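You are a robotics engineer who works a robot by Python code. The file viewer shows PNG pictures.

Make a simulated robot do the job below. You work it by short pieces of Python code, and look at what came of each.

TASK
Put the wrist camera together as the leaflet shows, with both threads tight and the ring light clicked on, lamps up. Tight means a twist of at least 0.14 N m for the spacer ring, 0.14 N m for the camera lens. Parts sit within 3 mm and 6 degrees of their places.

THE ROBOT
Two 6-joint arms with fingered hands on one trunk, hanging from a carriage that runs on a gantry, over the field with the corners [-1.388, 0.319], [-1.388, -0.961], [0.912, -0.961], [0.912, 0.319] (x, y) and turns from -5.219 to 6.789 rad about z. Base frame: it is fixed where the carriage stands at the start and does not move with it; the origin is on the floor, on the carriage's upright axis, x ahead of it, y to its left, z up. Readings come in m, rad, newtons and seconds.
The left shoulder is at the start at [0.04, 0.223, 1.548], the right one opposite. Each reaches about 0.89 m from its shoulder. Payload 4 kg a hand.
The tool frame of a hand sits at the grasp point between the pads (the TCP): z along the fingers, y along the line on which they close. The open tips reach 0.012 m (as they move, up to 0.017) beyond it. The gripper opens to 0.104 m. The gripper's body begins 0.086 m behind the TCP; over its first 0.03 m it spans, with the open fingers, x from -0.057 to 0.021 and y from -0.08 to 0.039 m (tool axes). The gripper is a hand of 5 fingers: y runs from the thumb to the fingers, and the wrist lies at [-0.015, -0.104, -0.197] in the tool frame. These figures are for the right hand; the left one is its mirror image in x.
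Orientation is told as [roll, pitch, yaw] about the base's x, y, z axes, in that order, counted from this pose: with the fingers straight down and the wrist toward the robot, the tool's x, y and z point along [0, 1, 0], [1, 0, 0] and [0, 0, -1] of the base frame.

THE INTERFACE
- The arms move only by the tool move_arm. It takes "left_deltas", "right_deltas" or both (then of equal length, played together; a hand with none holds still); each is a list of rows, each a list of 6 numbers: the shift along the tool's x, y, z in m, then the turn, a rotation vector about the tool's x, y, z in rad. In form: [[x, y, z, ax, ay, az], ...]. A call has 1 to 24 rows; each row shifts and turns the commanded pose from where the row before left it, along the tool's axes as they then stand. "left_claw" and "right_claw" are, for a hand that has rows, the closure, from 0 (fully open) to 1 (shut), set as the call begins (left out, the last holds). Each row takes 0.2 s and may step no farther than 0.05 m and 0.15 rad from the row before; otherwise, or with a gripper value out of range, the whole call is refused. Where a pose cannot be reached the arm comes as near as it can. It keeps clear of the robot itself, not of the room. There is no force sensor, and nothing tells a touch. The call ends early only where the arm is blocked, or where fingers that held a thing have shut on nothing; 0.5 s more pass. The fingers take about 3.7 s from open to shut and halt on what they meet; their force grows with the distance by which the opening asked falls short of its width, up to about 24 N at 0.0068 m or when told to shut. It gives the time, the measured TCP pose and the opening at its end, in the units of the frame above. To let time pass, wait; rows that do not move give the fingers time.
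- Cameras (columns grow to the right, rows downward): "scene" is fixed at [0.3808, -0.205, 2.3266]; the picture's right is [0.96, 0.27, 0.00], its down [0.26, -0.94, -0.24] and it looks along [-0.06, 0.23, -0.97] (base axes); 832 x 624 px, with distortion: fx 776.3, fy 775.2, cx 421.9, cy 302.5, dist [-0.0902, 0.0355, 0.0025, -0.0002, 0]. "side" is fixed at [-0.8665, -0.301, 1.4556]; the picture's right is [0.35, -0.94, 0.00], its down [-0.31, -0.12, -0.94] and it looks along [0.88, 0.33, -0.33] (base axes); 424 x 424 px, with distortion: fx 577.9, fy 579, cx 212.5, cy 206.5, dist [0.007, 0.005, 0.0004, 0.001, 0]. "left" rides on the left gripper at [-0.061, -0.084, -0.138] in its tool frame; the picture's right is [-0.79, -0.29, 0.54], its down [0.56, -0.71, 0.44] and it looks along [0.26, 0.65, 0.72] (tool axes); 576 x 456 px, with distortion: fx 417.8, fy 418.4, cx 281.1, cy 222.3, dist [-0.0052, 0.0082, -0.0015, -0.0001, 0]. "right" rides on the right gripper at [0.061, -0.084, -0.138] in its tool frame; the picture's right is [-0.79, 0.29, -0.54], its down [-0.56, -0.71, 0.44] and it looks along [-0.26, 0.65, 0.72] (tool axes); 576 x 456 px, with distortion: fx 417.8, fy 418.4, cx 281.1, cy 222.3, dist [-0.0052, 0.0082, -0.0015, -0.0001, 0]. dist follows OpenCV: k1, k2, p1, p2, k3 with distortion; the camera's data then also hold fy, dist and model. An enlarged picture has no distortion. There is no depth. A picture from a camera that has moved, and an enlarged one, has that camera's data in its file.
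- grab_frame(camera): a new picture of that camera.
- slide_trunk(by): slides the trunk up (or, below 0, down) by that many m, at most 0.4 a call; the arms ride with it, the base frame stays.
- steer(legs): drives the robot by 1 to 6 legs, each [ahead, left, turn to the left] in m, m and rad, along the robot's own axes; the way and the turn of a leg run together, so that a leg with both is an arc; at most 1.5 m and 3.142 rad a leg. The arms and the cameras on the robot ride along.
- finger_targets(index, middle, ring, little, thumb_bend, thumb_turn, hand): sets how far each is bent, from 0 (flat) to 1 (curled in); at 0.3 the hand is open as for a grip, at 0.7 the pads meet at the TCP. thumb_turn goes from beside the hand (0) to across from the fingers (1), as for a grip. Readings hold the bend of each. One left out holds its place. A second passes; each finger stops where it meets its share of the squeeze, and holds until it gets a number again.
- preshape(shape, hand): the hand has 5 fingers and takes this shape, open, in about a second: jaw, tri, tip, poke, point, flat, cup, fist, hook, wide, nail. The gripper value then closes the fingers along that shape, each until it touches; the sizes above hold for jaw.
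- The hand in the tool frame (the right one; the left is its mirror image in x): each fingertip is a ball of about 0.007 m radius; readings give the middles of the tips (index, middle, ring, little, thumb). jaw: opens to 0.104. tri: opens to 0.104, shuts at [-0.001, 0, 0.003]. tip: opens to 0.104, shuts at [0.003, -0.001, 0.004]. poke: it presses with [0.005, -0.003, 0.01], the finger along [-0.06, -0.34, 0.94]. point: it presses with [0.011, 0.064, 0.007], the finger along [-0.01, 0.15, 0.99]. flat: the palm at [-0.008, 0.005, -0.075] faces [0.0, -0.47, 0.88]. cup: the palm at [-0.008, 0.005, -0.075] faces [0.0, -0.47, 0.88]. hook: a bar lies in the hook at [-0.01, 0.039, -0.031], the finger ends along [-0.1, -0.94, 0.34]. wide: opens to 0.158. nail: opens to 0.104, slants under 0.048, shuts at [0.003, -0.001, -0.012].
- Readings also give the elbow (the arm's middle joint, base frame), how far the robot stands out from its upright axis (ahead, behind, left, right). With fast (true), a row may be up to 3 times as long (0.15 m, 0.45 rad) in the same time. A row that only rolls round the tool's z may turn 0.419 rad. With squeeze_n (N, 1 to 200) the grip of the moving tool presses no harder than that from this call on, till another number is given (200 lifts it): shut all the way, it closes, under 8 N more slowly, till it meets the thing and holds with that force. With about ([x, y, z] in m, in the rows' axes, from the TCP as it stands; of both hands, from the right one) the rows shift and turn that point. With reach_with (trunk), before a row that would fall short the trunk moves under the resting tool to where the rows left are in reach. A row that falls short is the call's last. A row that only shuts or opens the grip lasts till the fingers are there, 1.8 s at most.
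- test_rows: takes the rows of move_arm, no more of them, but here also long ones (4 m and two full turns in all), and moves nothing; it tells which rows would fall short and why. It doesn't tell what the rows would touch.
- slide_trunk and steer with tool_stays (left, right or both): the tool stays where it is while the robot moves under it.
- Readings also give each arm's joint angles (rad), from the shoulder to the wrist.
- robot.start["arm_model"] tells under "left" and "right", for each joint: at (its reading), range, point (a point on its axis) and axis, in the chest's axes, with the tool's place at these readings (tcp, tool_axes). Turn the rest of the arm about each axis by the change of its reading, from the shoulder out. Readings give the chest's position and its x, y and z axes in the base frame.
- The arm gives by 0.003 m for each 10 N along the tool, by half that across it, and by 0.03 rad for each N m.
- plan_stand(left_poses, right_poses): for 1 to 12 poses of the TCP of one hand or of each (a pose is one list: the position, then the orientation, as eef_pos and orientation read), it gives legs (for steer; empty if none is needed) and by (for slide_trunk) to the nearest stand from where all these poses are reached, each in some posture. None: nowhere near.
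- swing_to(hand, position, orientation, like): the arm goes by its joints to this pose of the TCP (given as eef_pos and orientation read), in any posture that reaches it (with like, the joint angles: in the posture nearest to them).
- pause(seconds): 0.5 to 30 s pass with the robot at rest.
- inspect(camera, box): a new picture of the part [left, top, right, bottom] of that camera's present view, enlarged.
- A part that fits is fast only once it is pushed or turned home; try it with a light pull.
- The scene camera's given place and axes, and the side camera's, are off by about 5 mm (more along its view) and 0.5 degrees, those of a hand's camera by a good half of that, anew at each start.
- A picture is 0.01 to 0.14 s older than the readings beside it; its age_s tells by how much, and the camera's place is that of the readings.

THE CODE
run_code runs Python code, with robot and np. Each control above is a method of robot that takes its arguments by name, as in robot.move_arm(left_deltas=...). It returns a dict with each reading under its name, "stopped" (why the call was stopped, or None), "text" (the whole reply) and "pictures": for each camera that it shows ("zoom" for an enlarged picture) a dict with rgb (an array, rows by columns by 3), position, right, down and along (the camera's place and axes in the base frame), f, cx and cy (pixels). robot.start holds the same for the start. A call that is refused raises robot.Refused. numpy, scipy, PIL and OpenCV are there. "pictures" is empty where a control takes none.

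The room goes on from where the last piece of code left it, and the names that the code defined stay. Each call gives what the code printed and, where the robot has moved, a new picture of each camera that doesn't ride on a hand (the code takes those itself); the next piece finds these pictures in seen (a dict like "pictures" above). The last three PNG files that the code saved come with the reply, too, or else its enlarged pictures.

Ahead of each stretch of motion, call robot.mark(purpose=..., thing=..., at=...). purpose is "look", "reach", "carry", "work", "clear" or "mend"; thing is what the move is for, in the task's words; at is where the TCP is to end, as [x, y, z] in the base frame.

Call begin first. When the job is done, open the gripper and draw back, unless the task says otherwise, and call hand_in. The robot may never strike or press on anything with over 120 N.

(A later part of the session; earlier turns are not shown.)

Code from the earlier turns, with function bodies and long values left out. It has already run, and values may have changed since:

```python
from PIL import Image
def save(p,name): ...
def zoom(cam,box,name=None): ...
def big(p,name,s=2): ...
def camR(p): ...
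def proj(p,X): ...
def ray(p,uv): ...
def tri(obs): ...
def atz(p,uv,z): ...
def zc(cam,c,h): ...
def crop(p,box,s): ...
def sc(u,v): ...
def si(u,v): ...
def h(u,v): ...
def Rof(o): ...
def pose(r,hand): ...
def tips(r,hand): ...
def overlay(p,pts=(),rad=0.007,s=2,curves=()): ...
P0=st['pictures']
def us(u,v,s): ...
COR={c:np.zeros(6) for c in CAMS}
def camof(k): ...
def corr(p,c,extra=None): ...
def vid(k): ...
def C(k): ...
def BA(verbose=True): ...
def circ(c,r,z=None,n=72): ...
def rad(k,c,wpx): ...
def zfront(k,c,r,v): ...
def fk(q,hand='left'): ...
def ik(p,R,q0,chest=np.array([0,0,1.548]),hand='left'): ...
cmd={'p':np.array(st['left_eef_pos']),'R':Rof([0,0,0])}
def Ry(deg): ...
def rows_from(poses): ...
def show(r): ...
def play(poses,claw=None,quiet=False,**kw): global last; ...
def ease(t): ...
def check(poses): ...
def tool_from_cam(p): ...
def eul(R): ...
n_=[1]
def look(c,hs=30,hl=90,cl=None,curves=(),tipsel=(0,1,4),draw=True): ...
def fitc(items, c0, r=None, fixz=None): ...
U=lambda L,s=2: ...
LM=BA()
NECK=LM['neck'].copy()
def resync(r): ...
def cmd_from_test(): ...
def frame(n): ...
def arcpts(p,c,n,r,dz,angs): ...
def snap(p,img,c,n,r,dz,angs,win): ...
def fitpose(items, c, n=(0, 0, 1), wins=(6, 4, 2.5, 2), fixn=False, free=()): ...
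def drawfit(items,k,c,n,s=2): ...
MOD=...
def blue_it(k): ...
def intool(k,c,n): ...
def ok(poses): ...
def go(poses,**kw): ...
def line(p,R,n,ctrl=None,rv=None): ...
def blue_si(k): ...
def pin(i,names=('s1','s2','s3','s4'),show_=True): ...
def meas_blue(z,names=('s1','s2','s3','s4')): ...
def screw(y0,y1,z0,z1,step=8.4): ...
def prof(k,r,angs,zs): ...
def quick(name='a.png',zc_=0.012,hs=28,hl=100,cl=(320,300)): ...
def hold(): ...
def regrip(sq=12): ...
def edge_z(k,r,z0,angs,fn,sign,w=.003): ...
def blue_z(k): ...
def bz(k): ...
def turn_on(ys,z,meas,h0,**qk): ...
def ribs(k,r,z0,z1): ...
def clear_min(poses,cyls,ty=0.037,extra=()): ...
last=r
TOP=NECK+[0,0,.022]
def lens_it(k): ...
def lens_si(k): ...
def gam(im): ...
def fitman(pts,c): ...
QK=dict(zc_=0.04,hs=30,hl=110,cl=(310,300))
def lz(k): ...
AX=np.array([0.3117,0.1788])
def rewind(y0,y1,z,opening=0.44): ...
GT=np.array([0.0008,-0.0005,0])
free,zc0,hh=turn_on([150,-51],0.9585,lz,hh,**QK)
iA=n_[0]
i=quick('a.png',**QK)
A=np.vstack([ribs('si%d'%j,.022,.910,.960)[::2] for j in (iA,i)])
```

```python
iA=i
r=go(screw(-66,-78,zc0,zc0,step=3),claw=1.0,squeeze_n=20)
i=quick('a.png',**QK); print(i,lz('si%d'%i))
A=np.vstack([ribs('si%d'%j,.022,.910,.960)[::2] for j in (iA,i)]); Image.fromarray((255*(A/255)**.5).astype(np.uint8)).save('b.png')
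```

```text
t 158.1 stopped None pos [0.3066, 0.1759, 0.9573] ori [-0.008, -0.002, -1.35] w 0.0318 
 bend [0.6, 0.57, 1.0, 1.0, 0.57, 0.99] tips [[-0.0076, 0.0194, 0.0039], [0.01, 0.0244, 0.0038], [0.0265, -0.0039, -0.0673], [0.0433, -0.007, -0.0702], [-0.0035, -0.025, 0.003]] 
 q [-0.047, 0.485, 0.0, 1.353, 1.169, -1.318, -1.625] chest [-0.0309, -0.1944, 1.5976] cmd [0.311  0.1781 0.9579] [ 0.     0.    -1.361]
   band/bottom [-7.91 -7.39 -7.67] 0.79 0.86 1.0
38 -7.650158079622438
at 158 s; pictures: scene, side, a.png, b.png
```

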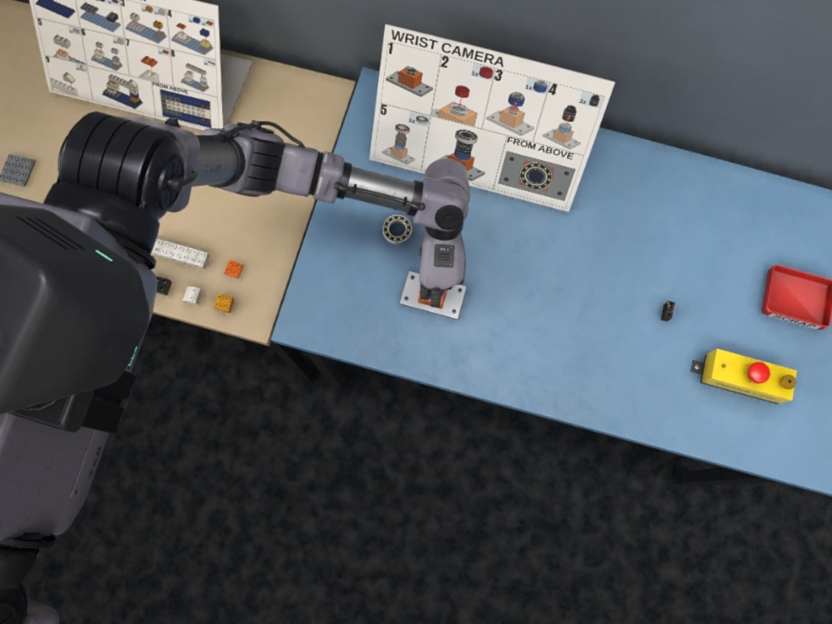

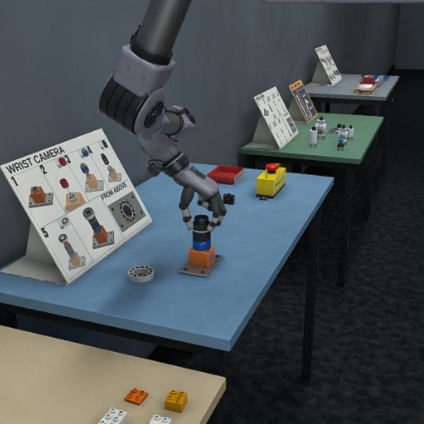

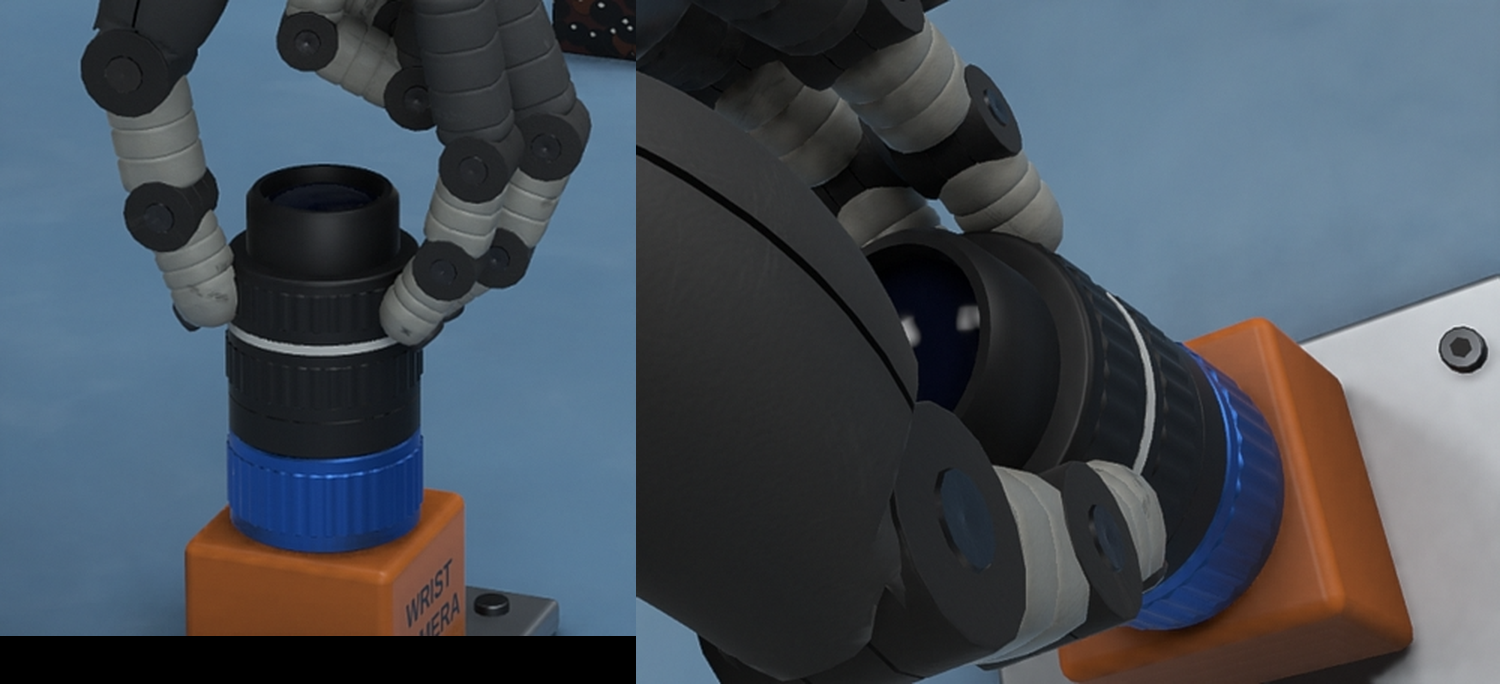

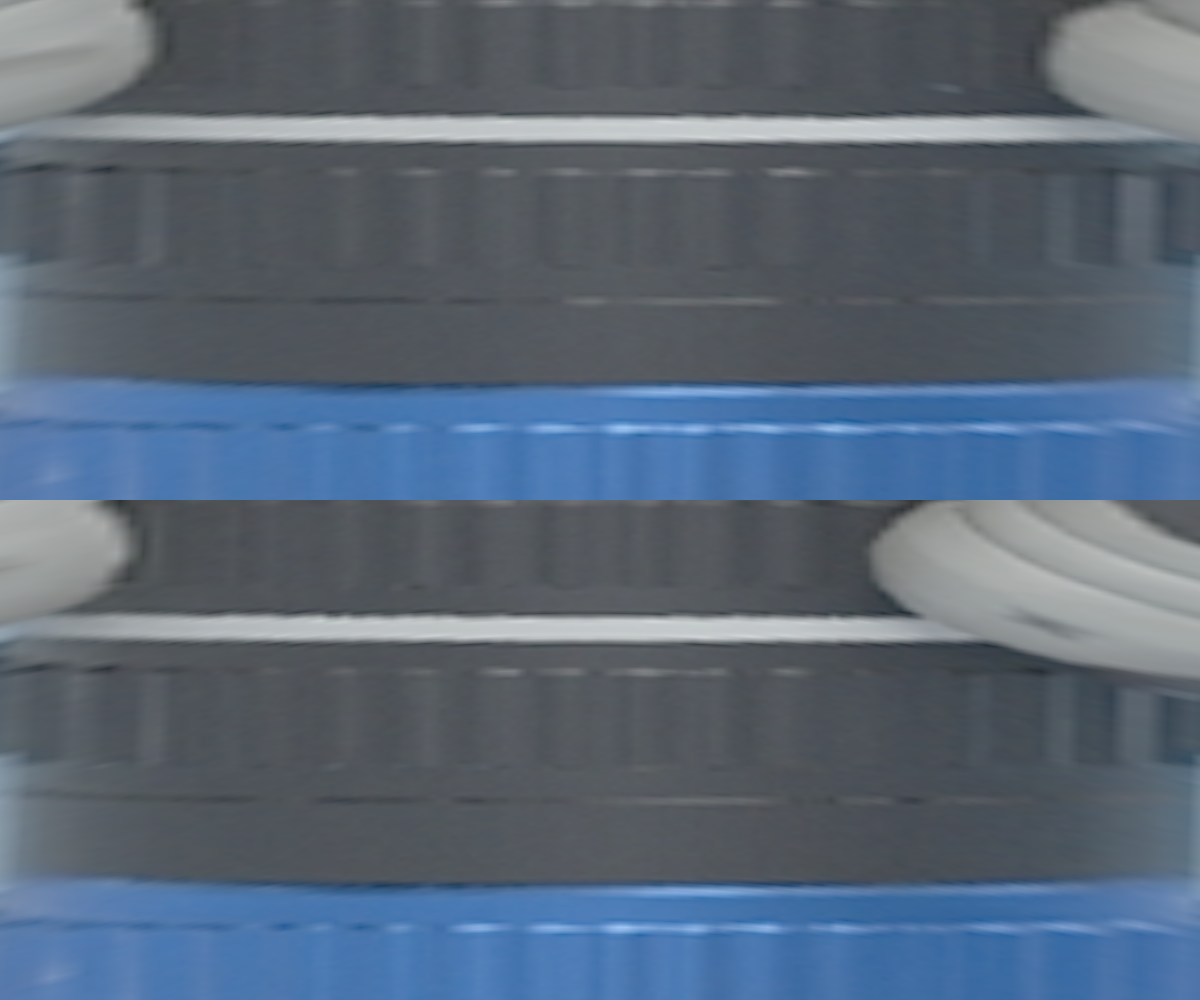

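```python
robot.mark(purpose='clear',thing='camera lens',at=[0.31,0.18,0.995])
play(hold(),claw=0.42); cmd_from_test()
print('leaflet foot',atz(corr(P0['scene'],COR['scene']),(370,160),.85),atz(corr(P0['scene'],COR['scene']),(569,211),.85))
Rg=Ry(-20); g=np.array([LM['ring'][0]+.0003,LM['ring'][1]-.0002,0.8628])-Rg@np.array([.0008,-.0005,0])
path=line(g+[0,0,0.03],Rg,14,ctrl=[cmd['p']+[0,0,0.075],cmd['p']+[-0.01,0.01,0.085],g+[0,0,0.17]])
cl=clear_min(path,[(AX,.0222,.9625),(AX,.017,.9765)]); print('clear',cl); assert cl>.004
assert ok(path+[(g,Rg)])
robot.mark(purpose='reach',thing='ring light',at=g.round(4).tolist())
r=go(path,claw=0.27)
iR=look(LM['ring'],hs=35,hl=130,curves=[circ(LM['ring'],.0294)])
```

```text
t 159.5 stopped None pos [0.3124, 0.1782, 0.9589] ori [0.002, -0.003, -1.366] w 0.0596 
 bend [0.46, 0.47, 0.96, 0.97, 0.47, 0.99] tips [[-0.01, 0.0378, 0.0038], [0.0103, 0.0371, 0.0032], [0.0261, -0.0061, -0.0572], [0.0422, -0.0092, -0.0631], [-0.0004, -0.0376, 0.0037]] 
 q [-0.035, 0.483, 0.0, 1.342, 1.166, -1.325, -1.641] chest [-0.029, -0.1954, 1.5979] cmd [0.311  0.1781 0.9579] [ 0.     0.    -1.361]
cmd fix [ 0.96 -0.09  0.53 -0.35  0.07 -0.1 ] rms 0.00027
leaflet foot [0.11137075 0.42270292 0.85      ] [0.53031221 0.42380853 0.85      ]
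clear 0.00607902496141928
t 162.8 stopped None pos [0.2069, 0.2878, 0.8913] ori [0.001, 0.005, -0.348] w 0.075 
 bend [0.41, 0.41, 0.95, 0.96, 0.42, 0.99] tips [[-0.0097, 0.0447, 0.004], [0.0104, 0.0452, 0.0041], [0.0263, -0.0071, -0.0556], [0.0424, -0.0095, -0.0631], [-0.0001, -0.0455, 0.0034]] 
 q [-0.405, 0.618, 0.0, 1.267, 1.496, -0.487, -1.18] chest [-0.029, -0.1953, 1.5979] cmd [0.2082 0.2879 0.8928] [ 0.     0.    -0.349]
look 39
at 163 s; pictures: scene, side, a.png, b.png, c.png
```

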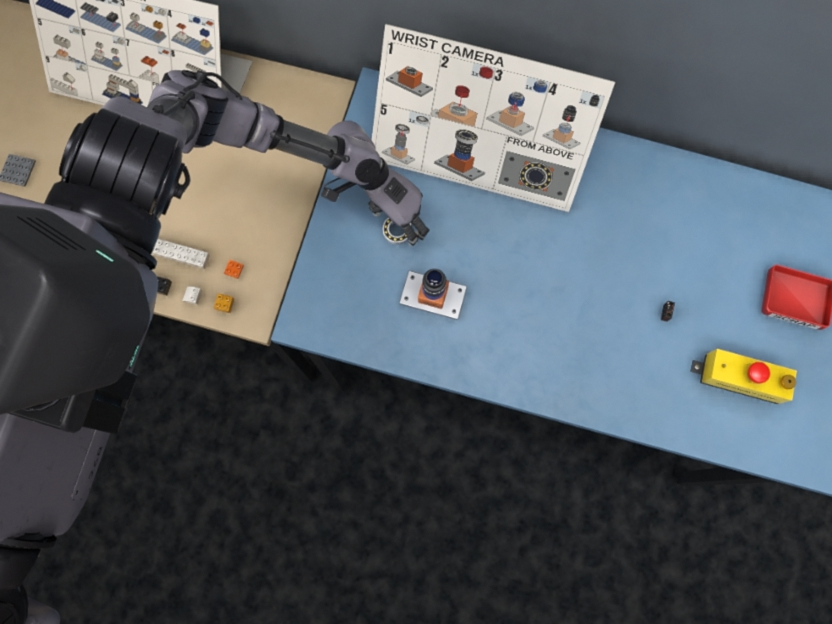

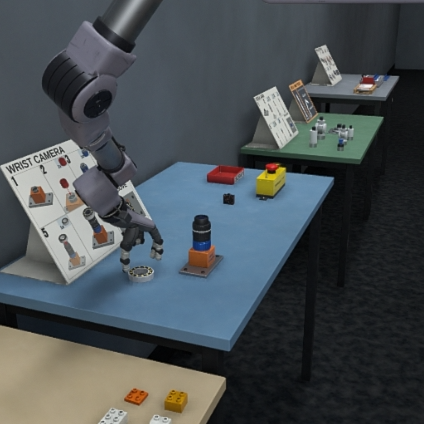

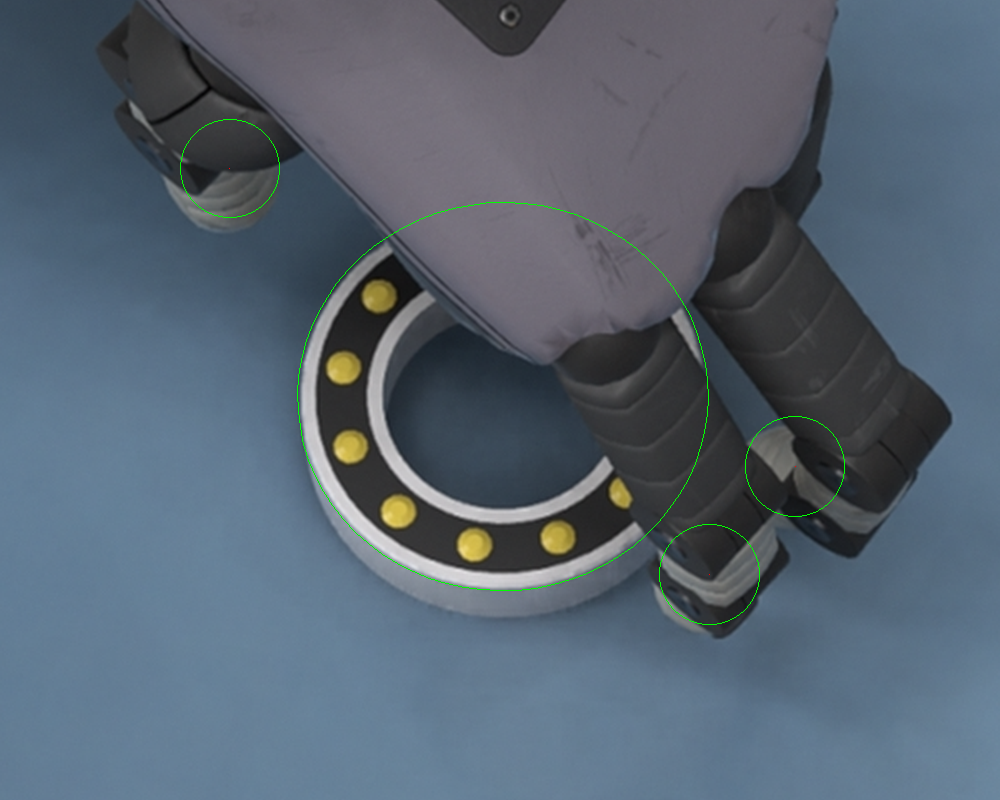

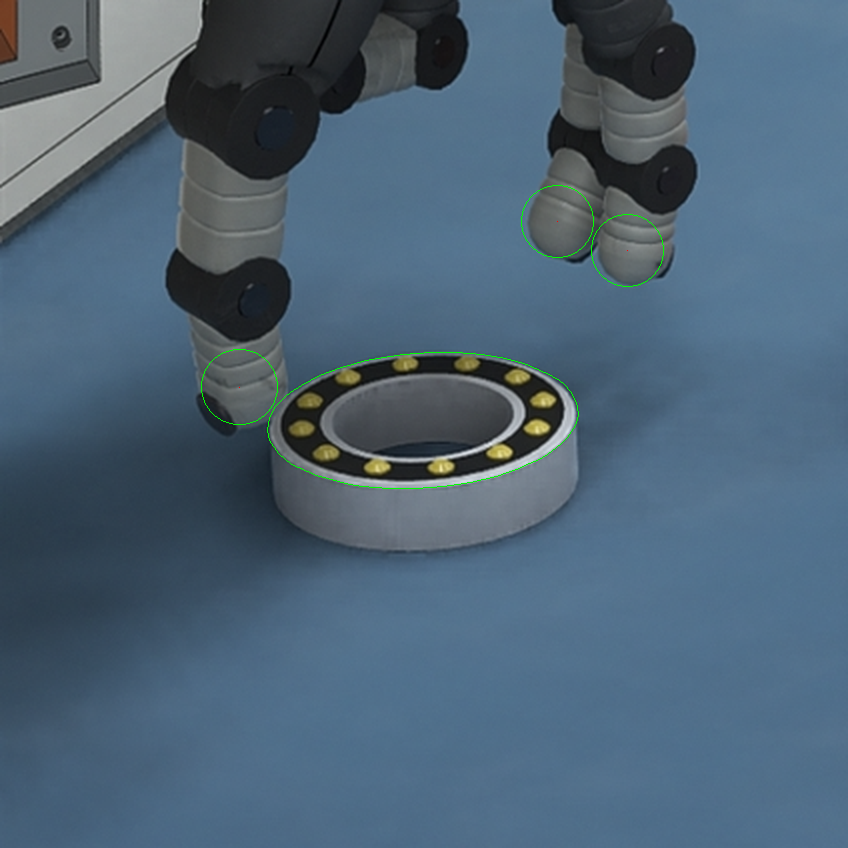

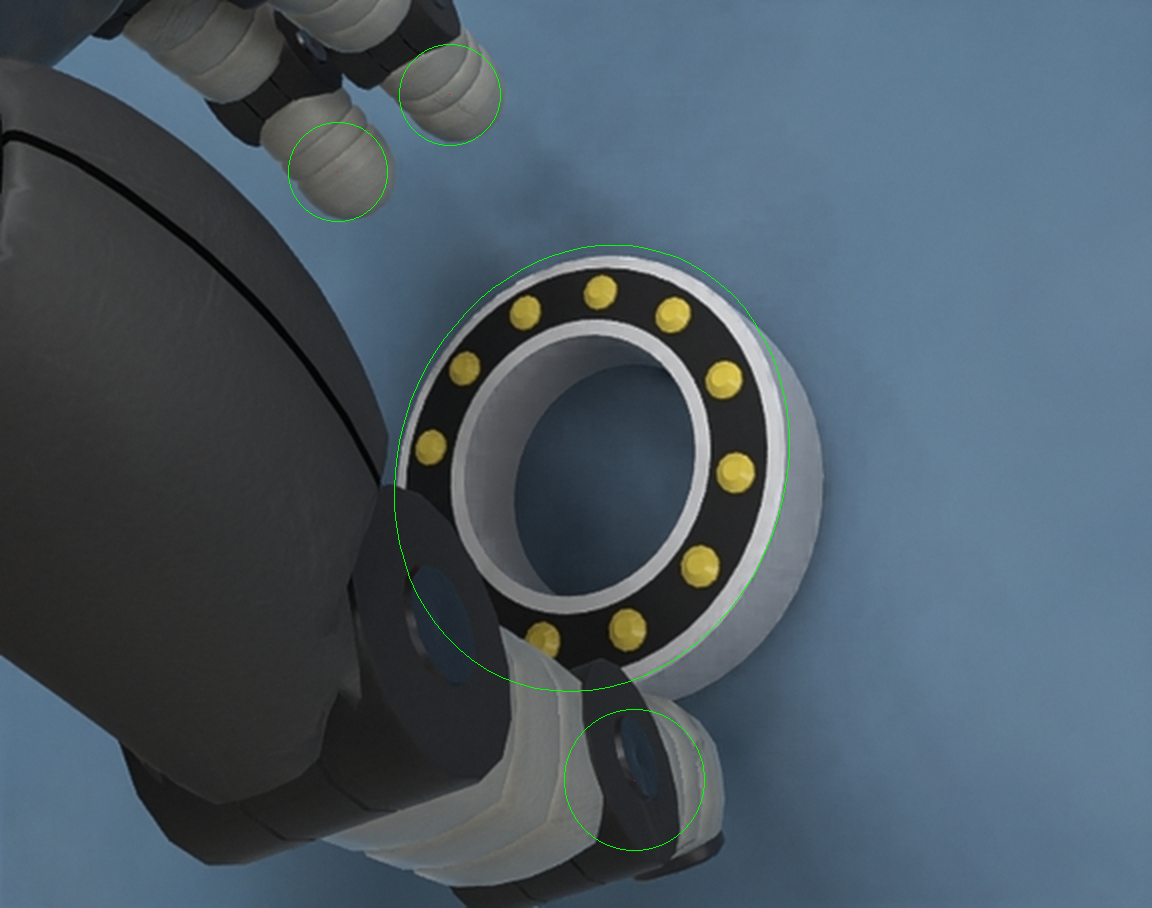

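```python
g=g+[0.0007,0.0008,0.0008]
r=go(line(g,Rg,4,ctrl=[g+[0,0,.015]]))
r=play(hold(),claw=1.0,squeeze_n=16)
iG=look(LM['ring'],hs=35,hl=120,cl=(310,300),tipsel=())
MOD.update({'r_bi':[.0196,0],'r_bo':[.027,0],'r_bot':[.0293,-.0135],'r_ib':[.0174,-.0135]})
k='L%d'%iR
it=[(k,'r_bi',[(-70,230)]),(k,'r_bo',[(-35,200)]),(k,'r_bot',[(-35,60)]),(k,'r_ib',[(130,230)])]
c,n=fitpose(it,atz(C(k),us(581,465,2),LM['ring'][2]),fixn=True,wins=(5,4,3))
c,n=fitpose(it,c,fixn=True,wins=(3,3,2),free=[('r_bi',0),('r_bot',1),('r_ib',1)])
drawfit(it,k,c,n).save('a.png')
```

```text
t 164.1 stopped None pos [0.209, 0.2884, 0.8633] ori [0.0, 0.003, -0.352] w 0.075 
 bend [0.41, 0.41, 0.95, 0.96, 0.42, 0.99] tips [[-0.0097, 0.0447, 0.004], [0.0104, 0.0452, 0.0041], [0.0263, -0.0071, -0.0556], [0.0424, -0.0095, -0.0631], [-0.0001, -0.0455, 0.0034]] 
 q [-0.293, 0.574, 0.0, 1.075, 1.607, -0.527, -1.386] chest [-0.029, -0.1954, 1.5979] cmd [0.2089 0.2887 0.8636] [ 0.     0.    -0.349]
t 166.0 stopped None pos [0.2089, 0.2884, 0.8632] ori [0.0, 0.005, -0.351] w 0.0486 
 bend [0.52, 0.51, 0.99, 0.99, 0.52, 1.0] tips [[-0.0082, 0.0313, 0.0031], [0.0092, 0.0312, 0.0043], [0.0257, -0.0073, -0.0606], [0.0418, -0.0086, -0.0654], [-0.0012, -0.0344, 0.0027]] 
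 q [-0.293, 0.574, 0.0, 1.075, 1.607, -0.527, -1.384] chest [-0.029, -0.1954, 1.5979] cmd [0.2089 0.2887 0.8636] [ 0.     0.    -0.349]
look 40
fit c [0.20819 0.29015 0.86277] n deg [0. 0.] med px 0.16 {}
fit c [0.20788 0.29008 0.86331] n deg [0. 0.] med px 0.02 {'r_bi': [0.01953, 0.0], 'r_bot': [0.0293, -0.01311], 'r_ib': [0.0174, -0.01378]}
at 166 s; pictures: scene, side, b.png, c.png, a.png
```

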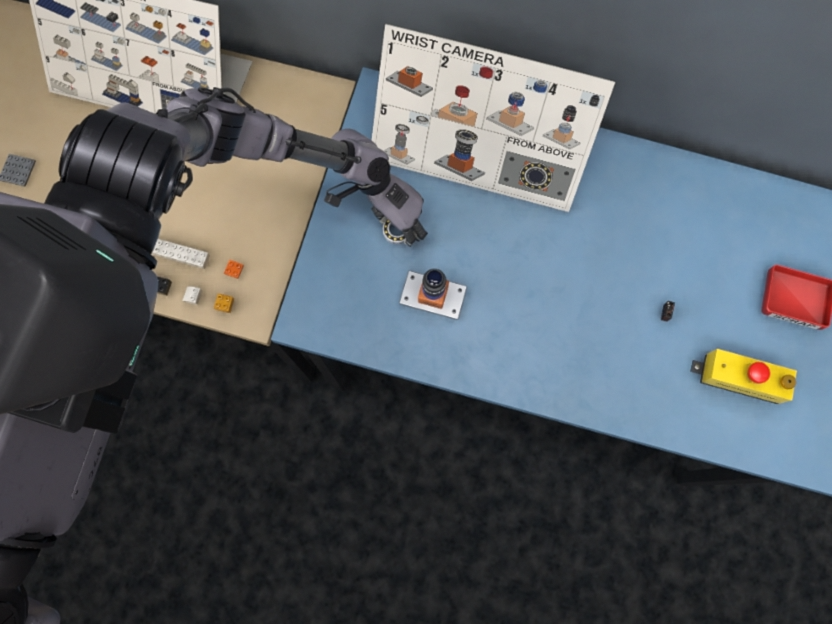

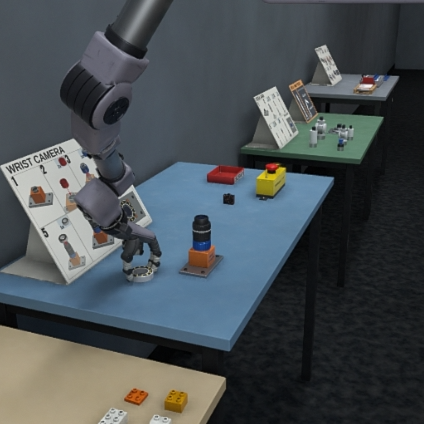

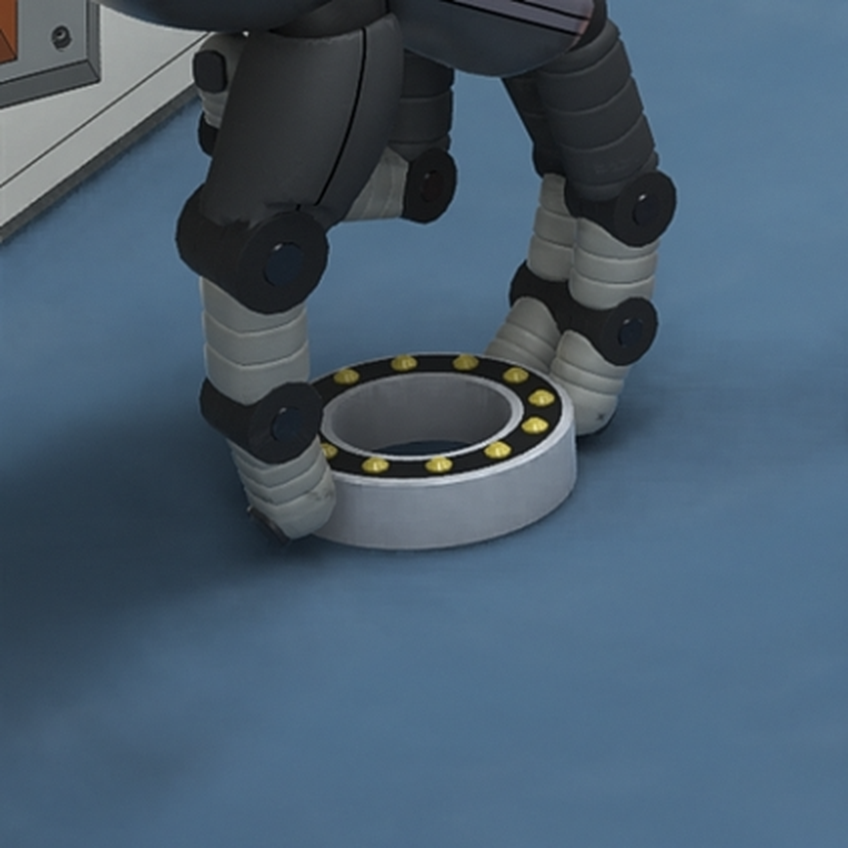

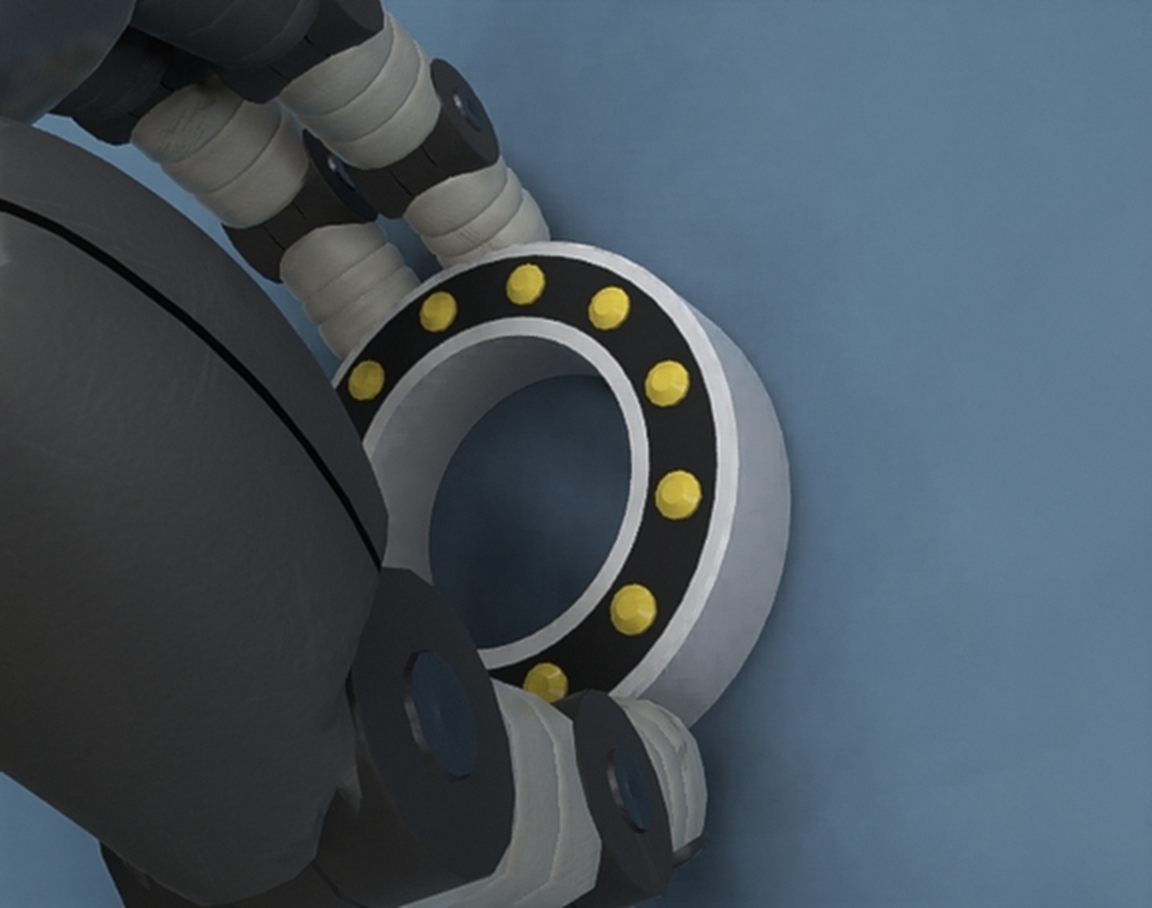

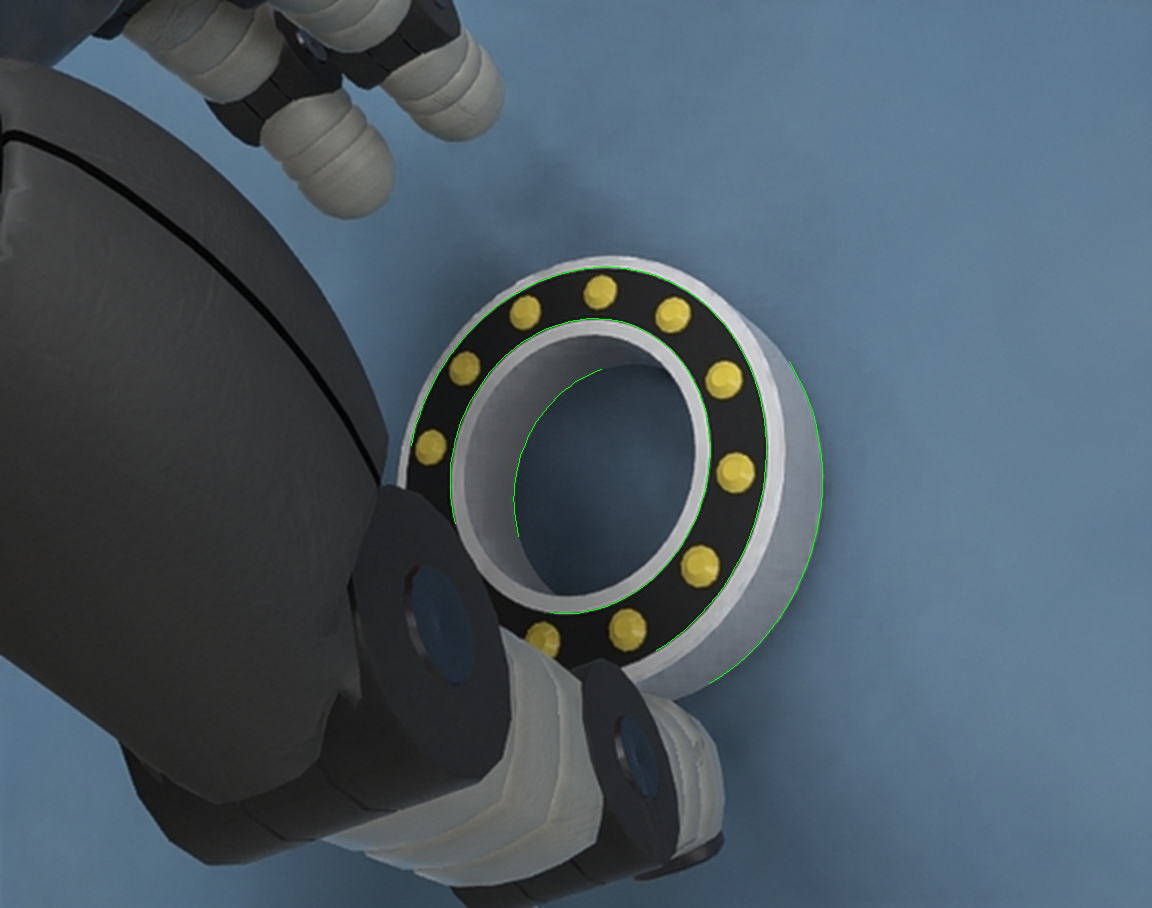

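```python
LT=TOP+[0,0,.0478]
Rg=Ry(-55.8); GTr=np.array([.0005,-.001,0]); tgt=np.r_[AX,0.9965]-Rg@GTr
path=line(tgt,Rg,13,ctrl=[cmd['p']+[0,0,0.15],tgt+[-0.02,0.02,0.06]])
cl=min(np.hypot(max(np.linalg.norm(p[:2]-AX)-.0222-.045,0),max(p[2]-.013-LT[2],0)) for p,R in path); print('clear',cl); assert cl>.006
robot.mark(purpose='carry',thing='ring light',at=[0.312,0.179,0.976])
r=go(path)
def ring_it(k): return [(k,'r_bi',[(-50,175)]),(k,'r_bo',[(-25,170)]),(k,'r_bot',[(-20,60)])]
def ring_si(k): return [(k,'r_bi',[(-180,177)]),(k,'r_bo',[(-60,60)]),(k,'r_bot',[(-55,60)])]
def meas_ring(c0=None,n0=(0,0,1)):
    i=look(LT,hs=32,hl=120,cl=(310,300),tipsel=()); pin(i,('s1','s2'),show_=False); k='L%d'%i; ks='si%d'%i
    if c0 is None: c0=atz(C(k),us(497,492,2),last['left_eef_pos'][2]+.0005)
    c,n=fitpose(ring_it(k),c0,n0,wins=(6,5,4,3,3,2))
    it=ring_it(k)+ring_si(ks); c,n=fitpose(it,c,n,wins=(3,2,2)); print('bottom - lens top',((c-.0135*n-LT)*1000).round(2),'in cam',((camR(C(k))@(c-C(k)['position']))*1000).round(2))
    gam(drawfit(it,k,c,n)).save('c.png'); gam(drawfit(it,ks,c,n)).save('b.png'); import os; os.remove('a.png'); return c,n
c,n=meas_ring()
```

```text
clear 0.007040409093902578
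t 169.2 stopped None pos [0.3123, 0.1774, 0.9965] ori [-0.001, -0.002, -0.976] w 0.0484 
 bend [0.52, 0.52, 1.0, 1.0, 0.52, 0.99] tips [[-0.0082, 0.0313, 0.0031], [0.0092, 0.0312, 0.0043], [0.0275, -0.004, -0.0659], [0.0433, -0.0073, -0.0699], [-0.0019, -0.0336, 0.0035]] 
 q [-0.239, 0.572, 0.0, 1.641, 1.157, -1.054, -1.152] chest [-0.029, -0.1954, 1.5979] cmd [0.3118 0.1777 0.9965] [ 0.     0.    -0.974]
look 41
s1 [-1.2 -0.8  0. ] 0.78
s2 [-1.2 -0.8  0. ] 0.86
view [-1.11  0.71  0.23 -0.09 -0.27  0.17] [-0.  -0.1 -0.   0.1]
fit c [0.31115 0.17893 0.99818] n deg [-0.02  0.31] med px 0.02 {}
fit c [0.31161 0.17866 0.99728] n deg [-0.16  0.94] med px 0.25 {}
bottom - lens top [ 0.22 -0.59  7.32] in cam [  2.81  35.37 171.85]
at 169 s; pictures: scene, side, c.png, b.png
```

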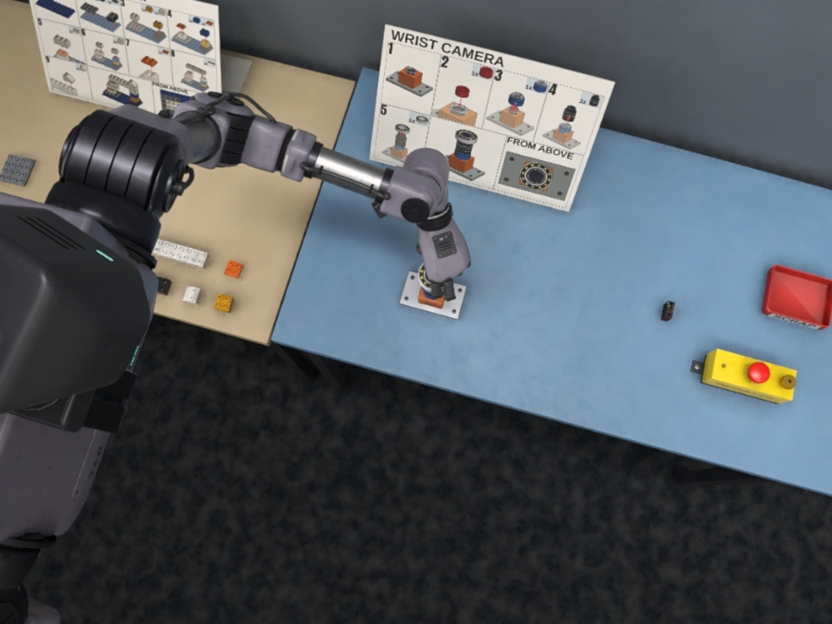

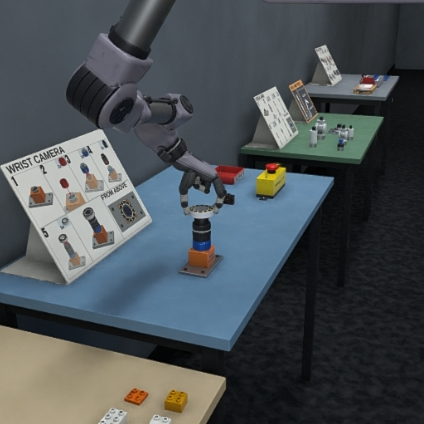

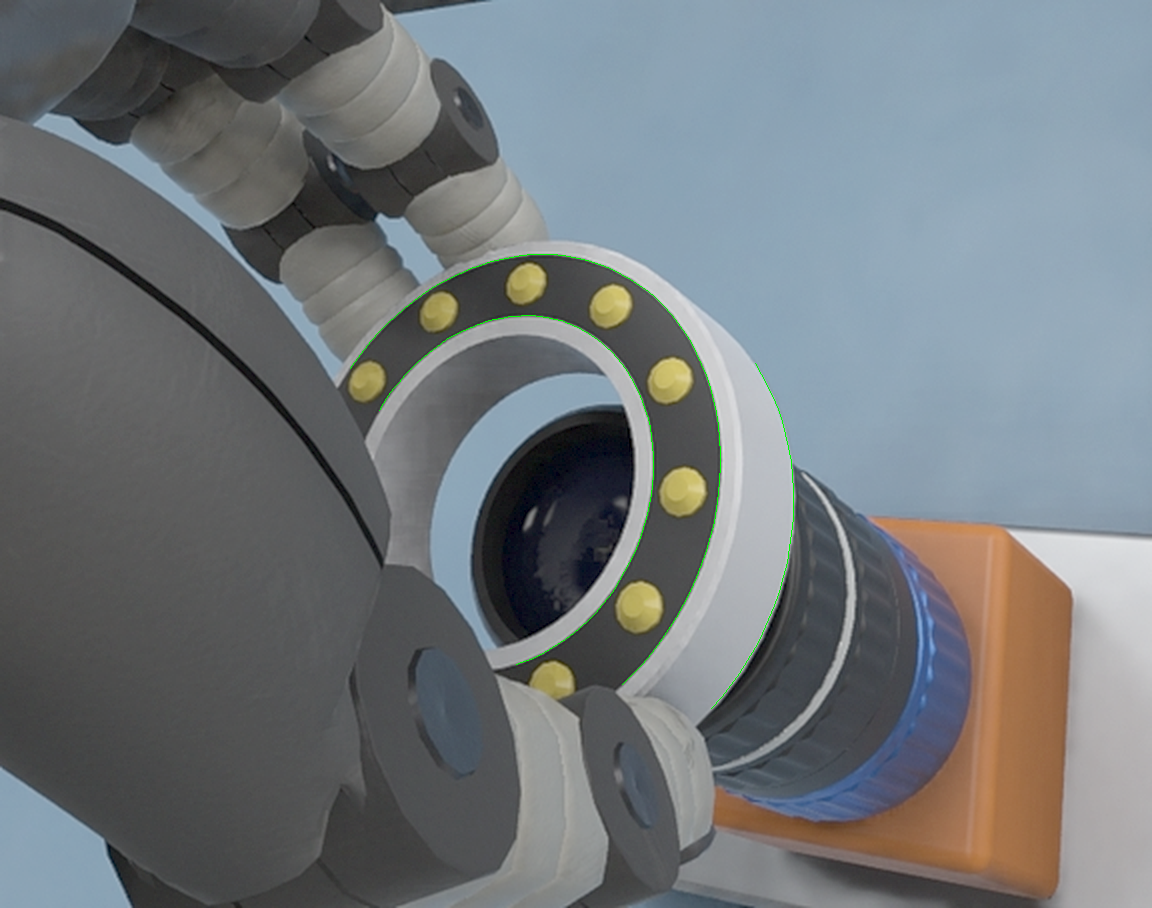

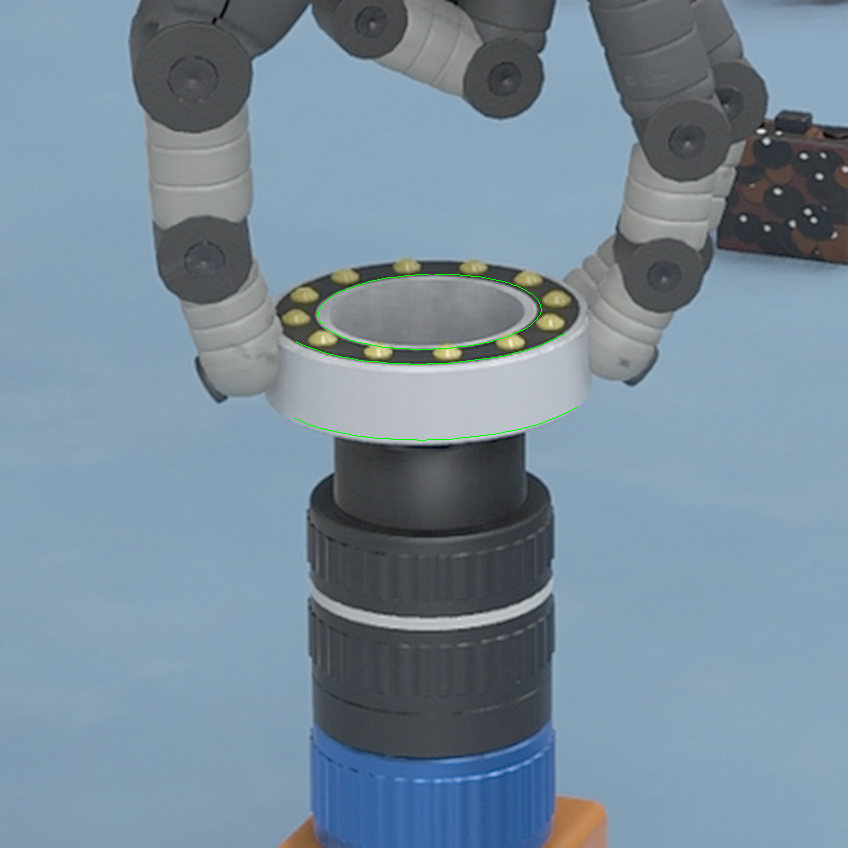

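```python
tgt=cmd['p']+[-0.0002,0.0003,0]; tgt[2]=0.9742
r=go(line(tgt,cmd['R'],8,ctrl=[tgt+[0,0,.014]]))
c,n=meas_ring()
```

```text
t 171.3 stopped None pos [0.3117, 0.1783, 0.9788] ori [0.004, 0.0, -0.975] w 0.0488 
 bend [0.52, 0.52, 1.0, 1.0, 0.52, 0.99] tips [[-0.0082, 0.0313, 0.0031], [0.0103, 0.0307, 0.003], [0.0275, -0.004, -0.0659], [0.0433, -0.0073, -0.0699], [-0.0012, -0.0356, 0.0031]] 
 q [-0.208, 0.536, 0.0, 1.564, 1.154, -1.049, -1.213] chest [-0.0289, -0.1951, 1.598] cmd [0.3116 0.178  0.9742] [ 0.     0.    -0.974]
look 42
s1 [-0.9 -0.1  0. ] 0.76
s2 [-0.8  0.2  0. ] 0.86
view [-1.15 -0.36 -0.51  0.14  0.06  0.3 ] [-0.4  0.3  0.3 -0.4]
fit c [0.30865 0.18137 0.98454] n deg [ 5.81 -2.06] med px 0.55 {}
fit c [0.30889 0.1812  0.98412] n deg [ 5.81 -1.74] med px 0.58 {}
bottom - lens top [-3.9   2.58 -5.77] in cam [  2.48  34.72 164.67]
at 171 s; pictures: scene, side, c.png, b.png
```

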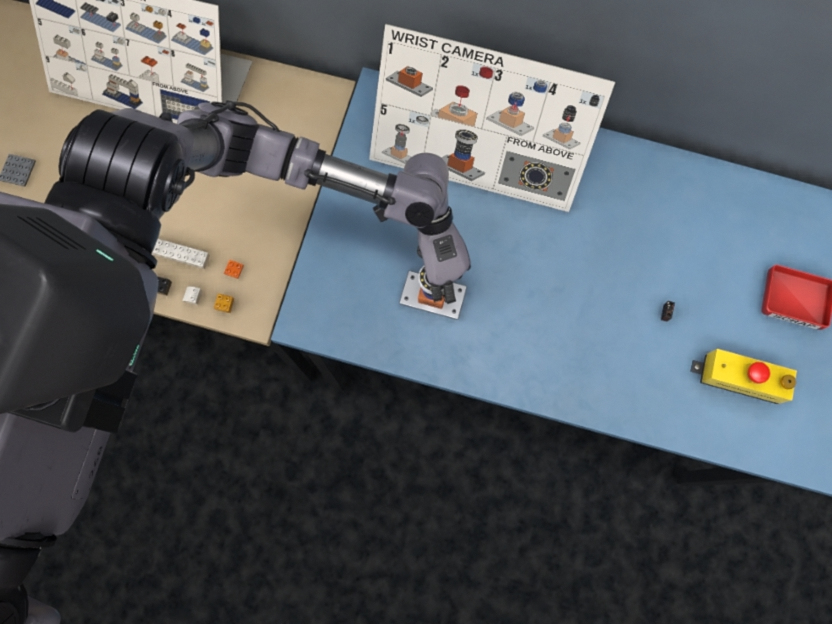

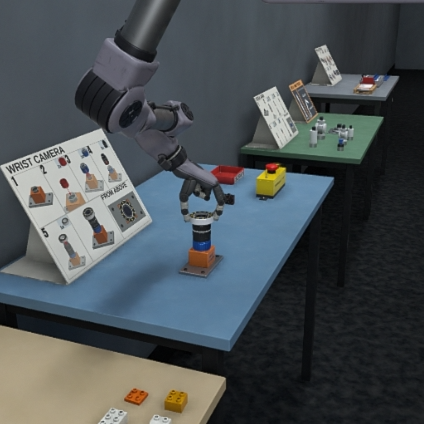

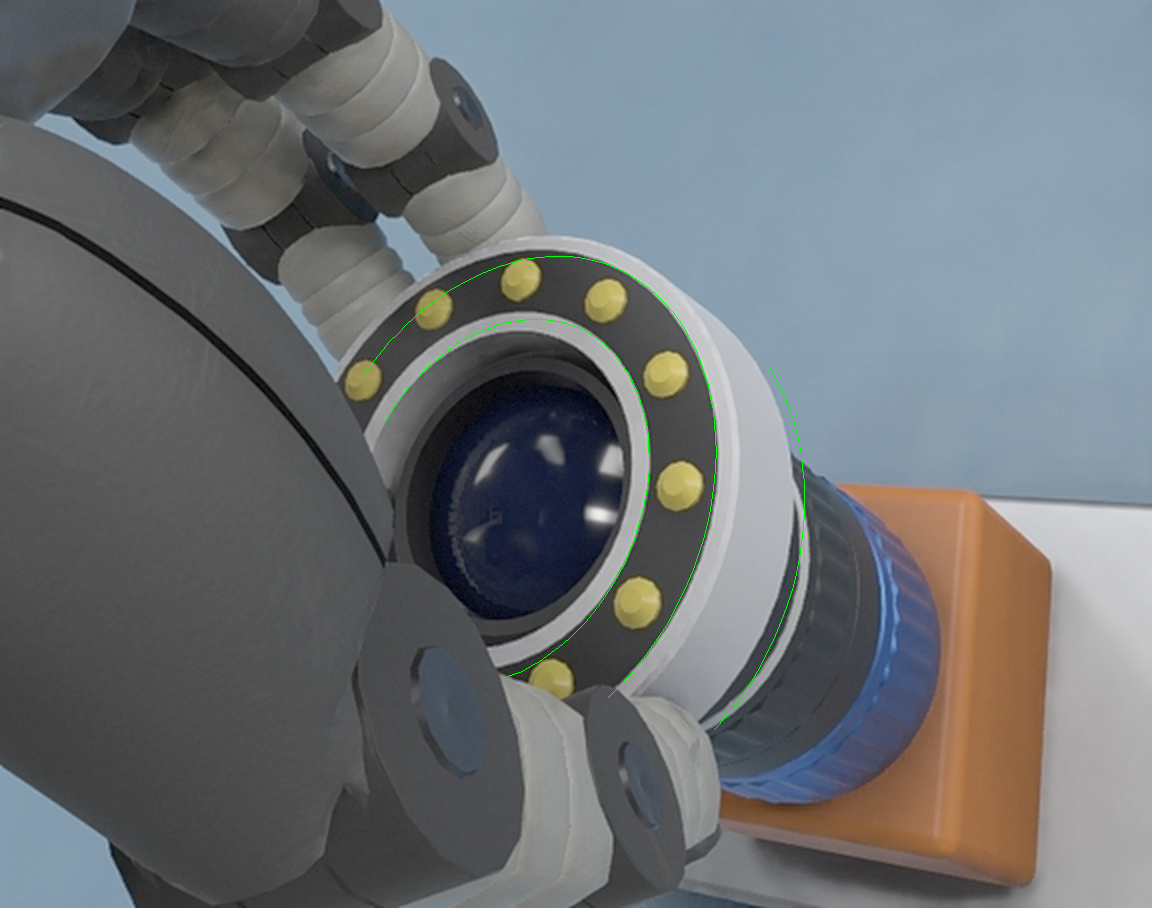

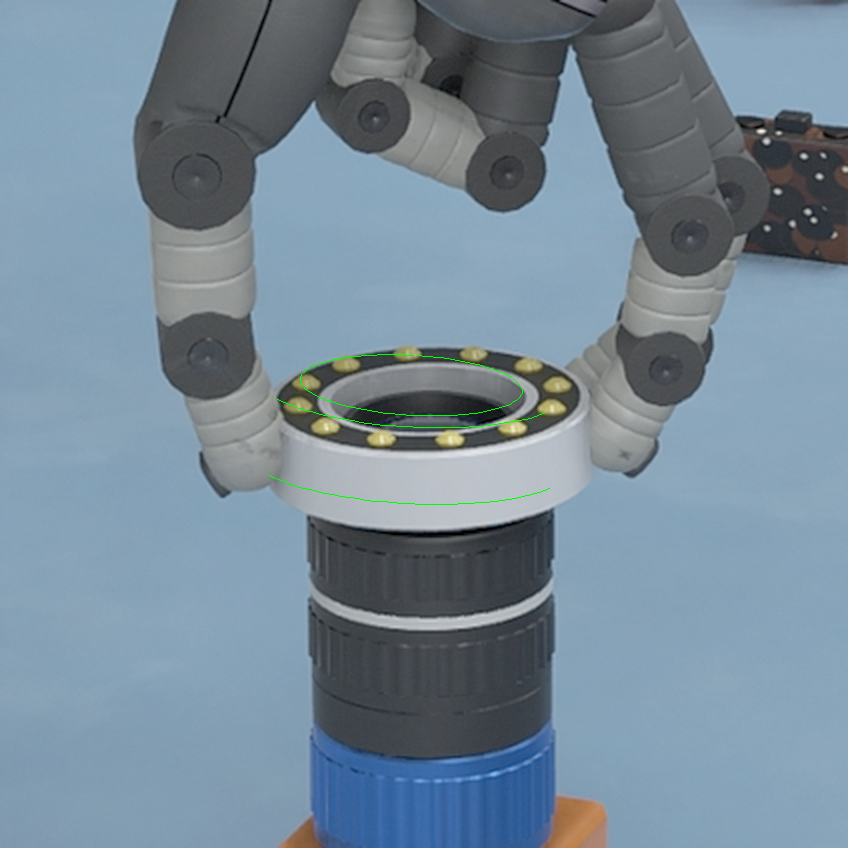

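```python
def ring_fit(i):
    k='L%d'%i; ks='si%d'%i
    zb,q=edge_z(ks,.0293,LT[2]-.011,np.arange(-40,41,2),lambda P:P.sum(1),1,w=.006); print('lower edge vs lens top %.2f'%((zb-LT[2])*1000),q)
    it=ring_it(k)+ring_si(ks); c,n=fitpose(it,np.r_[NECK[:2],zb+.0131],wins=(3,3,2,2)); print('top - lens top',((c-LT)*1000).round(2),'in cam',((camR(C(k))@(c-C(k)['position']))*1000).round(2))
    gam(drawfit(it,k,c,n)).save('c.png'); gam(drawfit(it,ks,c,n)).save('b.png'); return c,n
c,n=ring_fit(42); cmd_from_test()
```

```text
lower edge vs lens top -8.88 1.0
fit c [0.31188 0.17926 0.98071] n deg [0.57 0.99] med px 0.23 {}
top - lens top [0.45 0.24 4.25] in cam [  2.29  34.67 169.59]
cmd fix [-0.18  0.12  0.04 -0.11  0.32  0.14] rms 0.00029
at 171 s; pictures: scene, side, c.png, b.png
```

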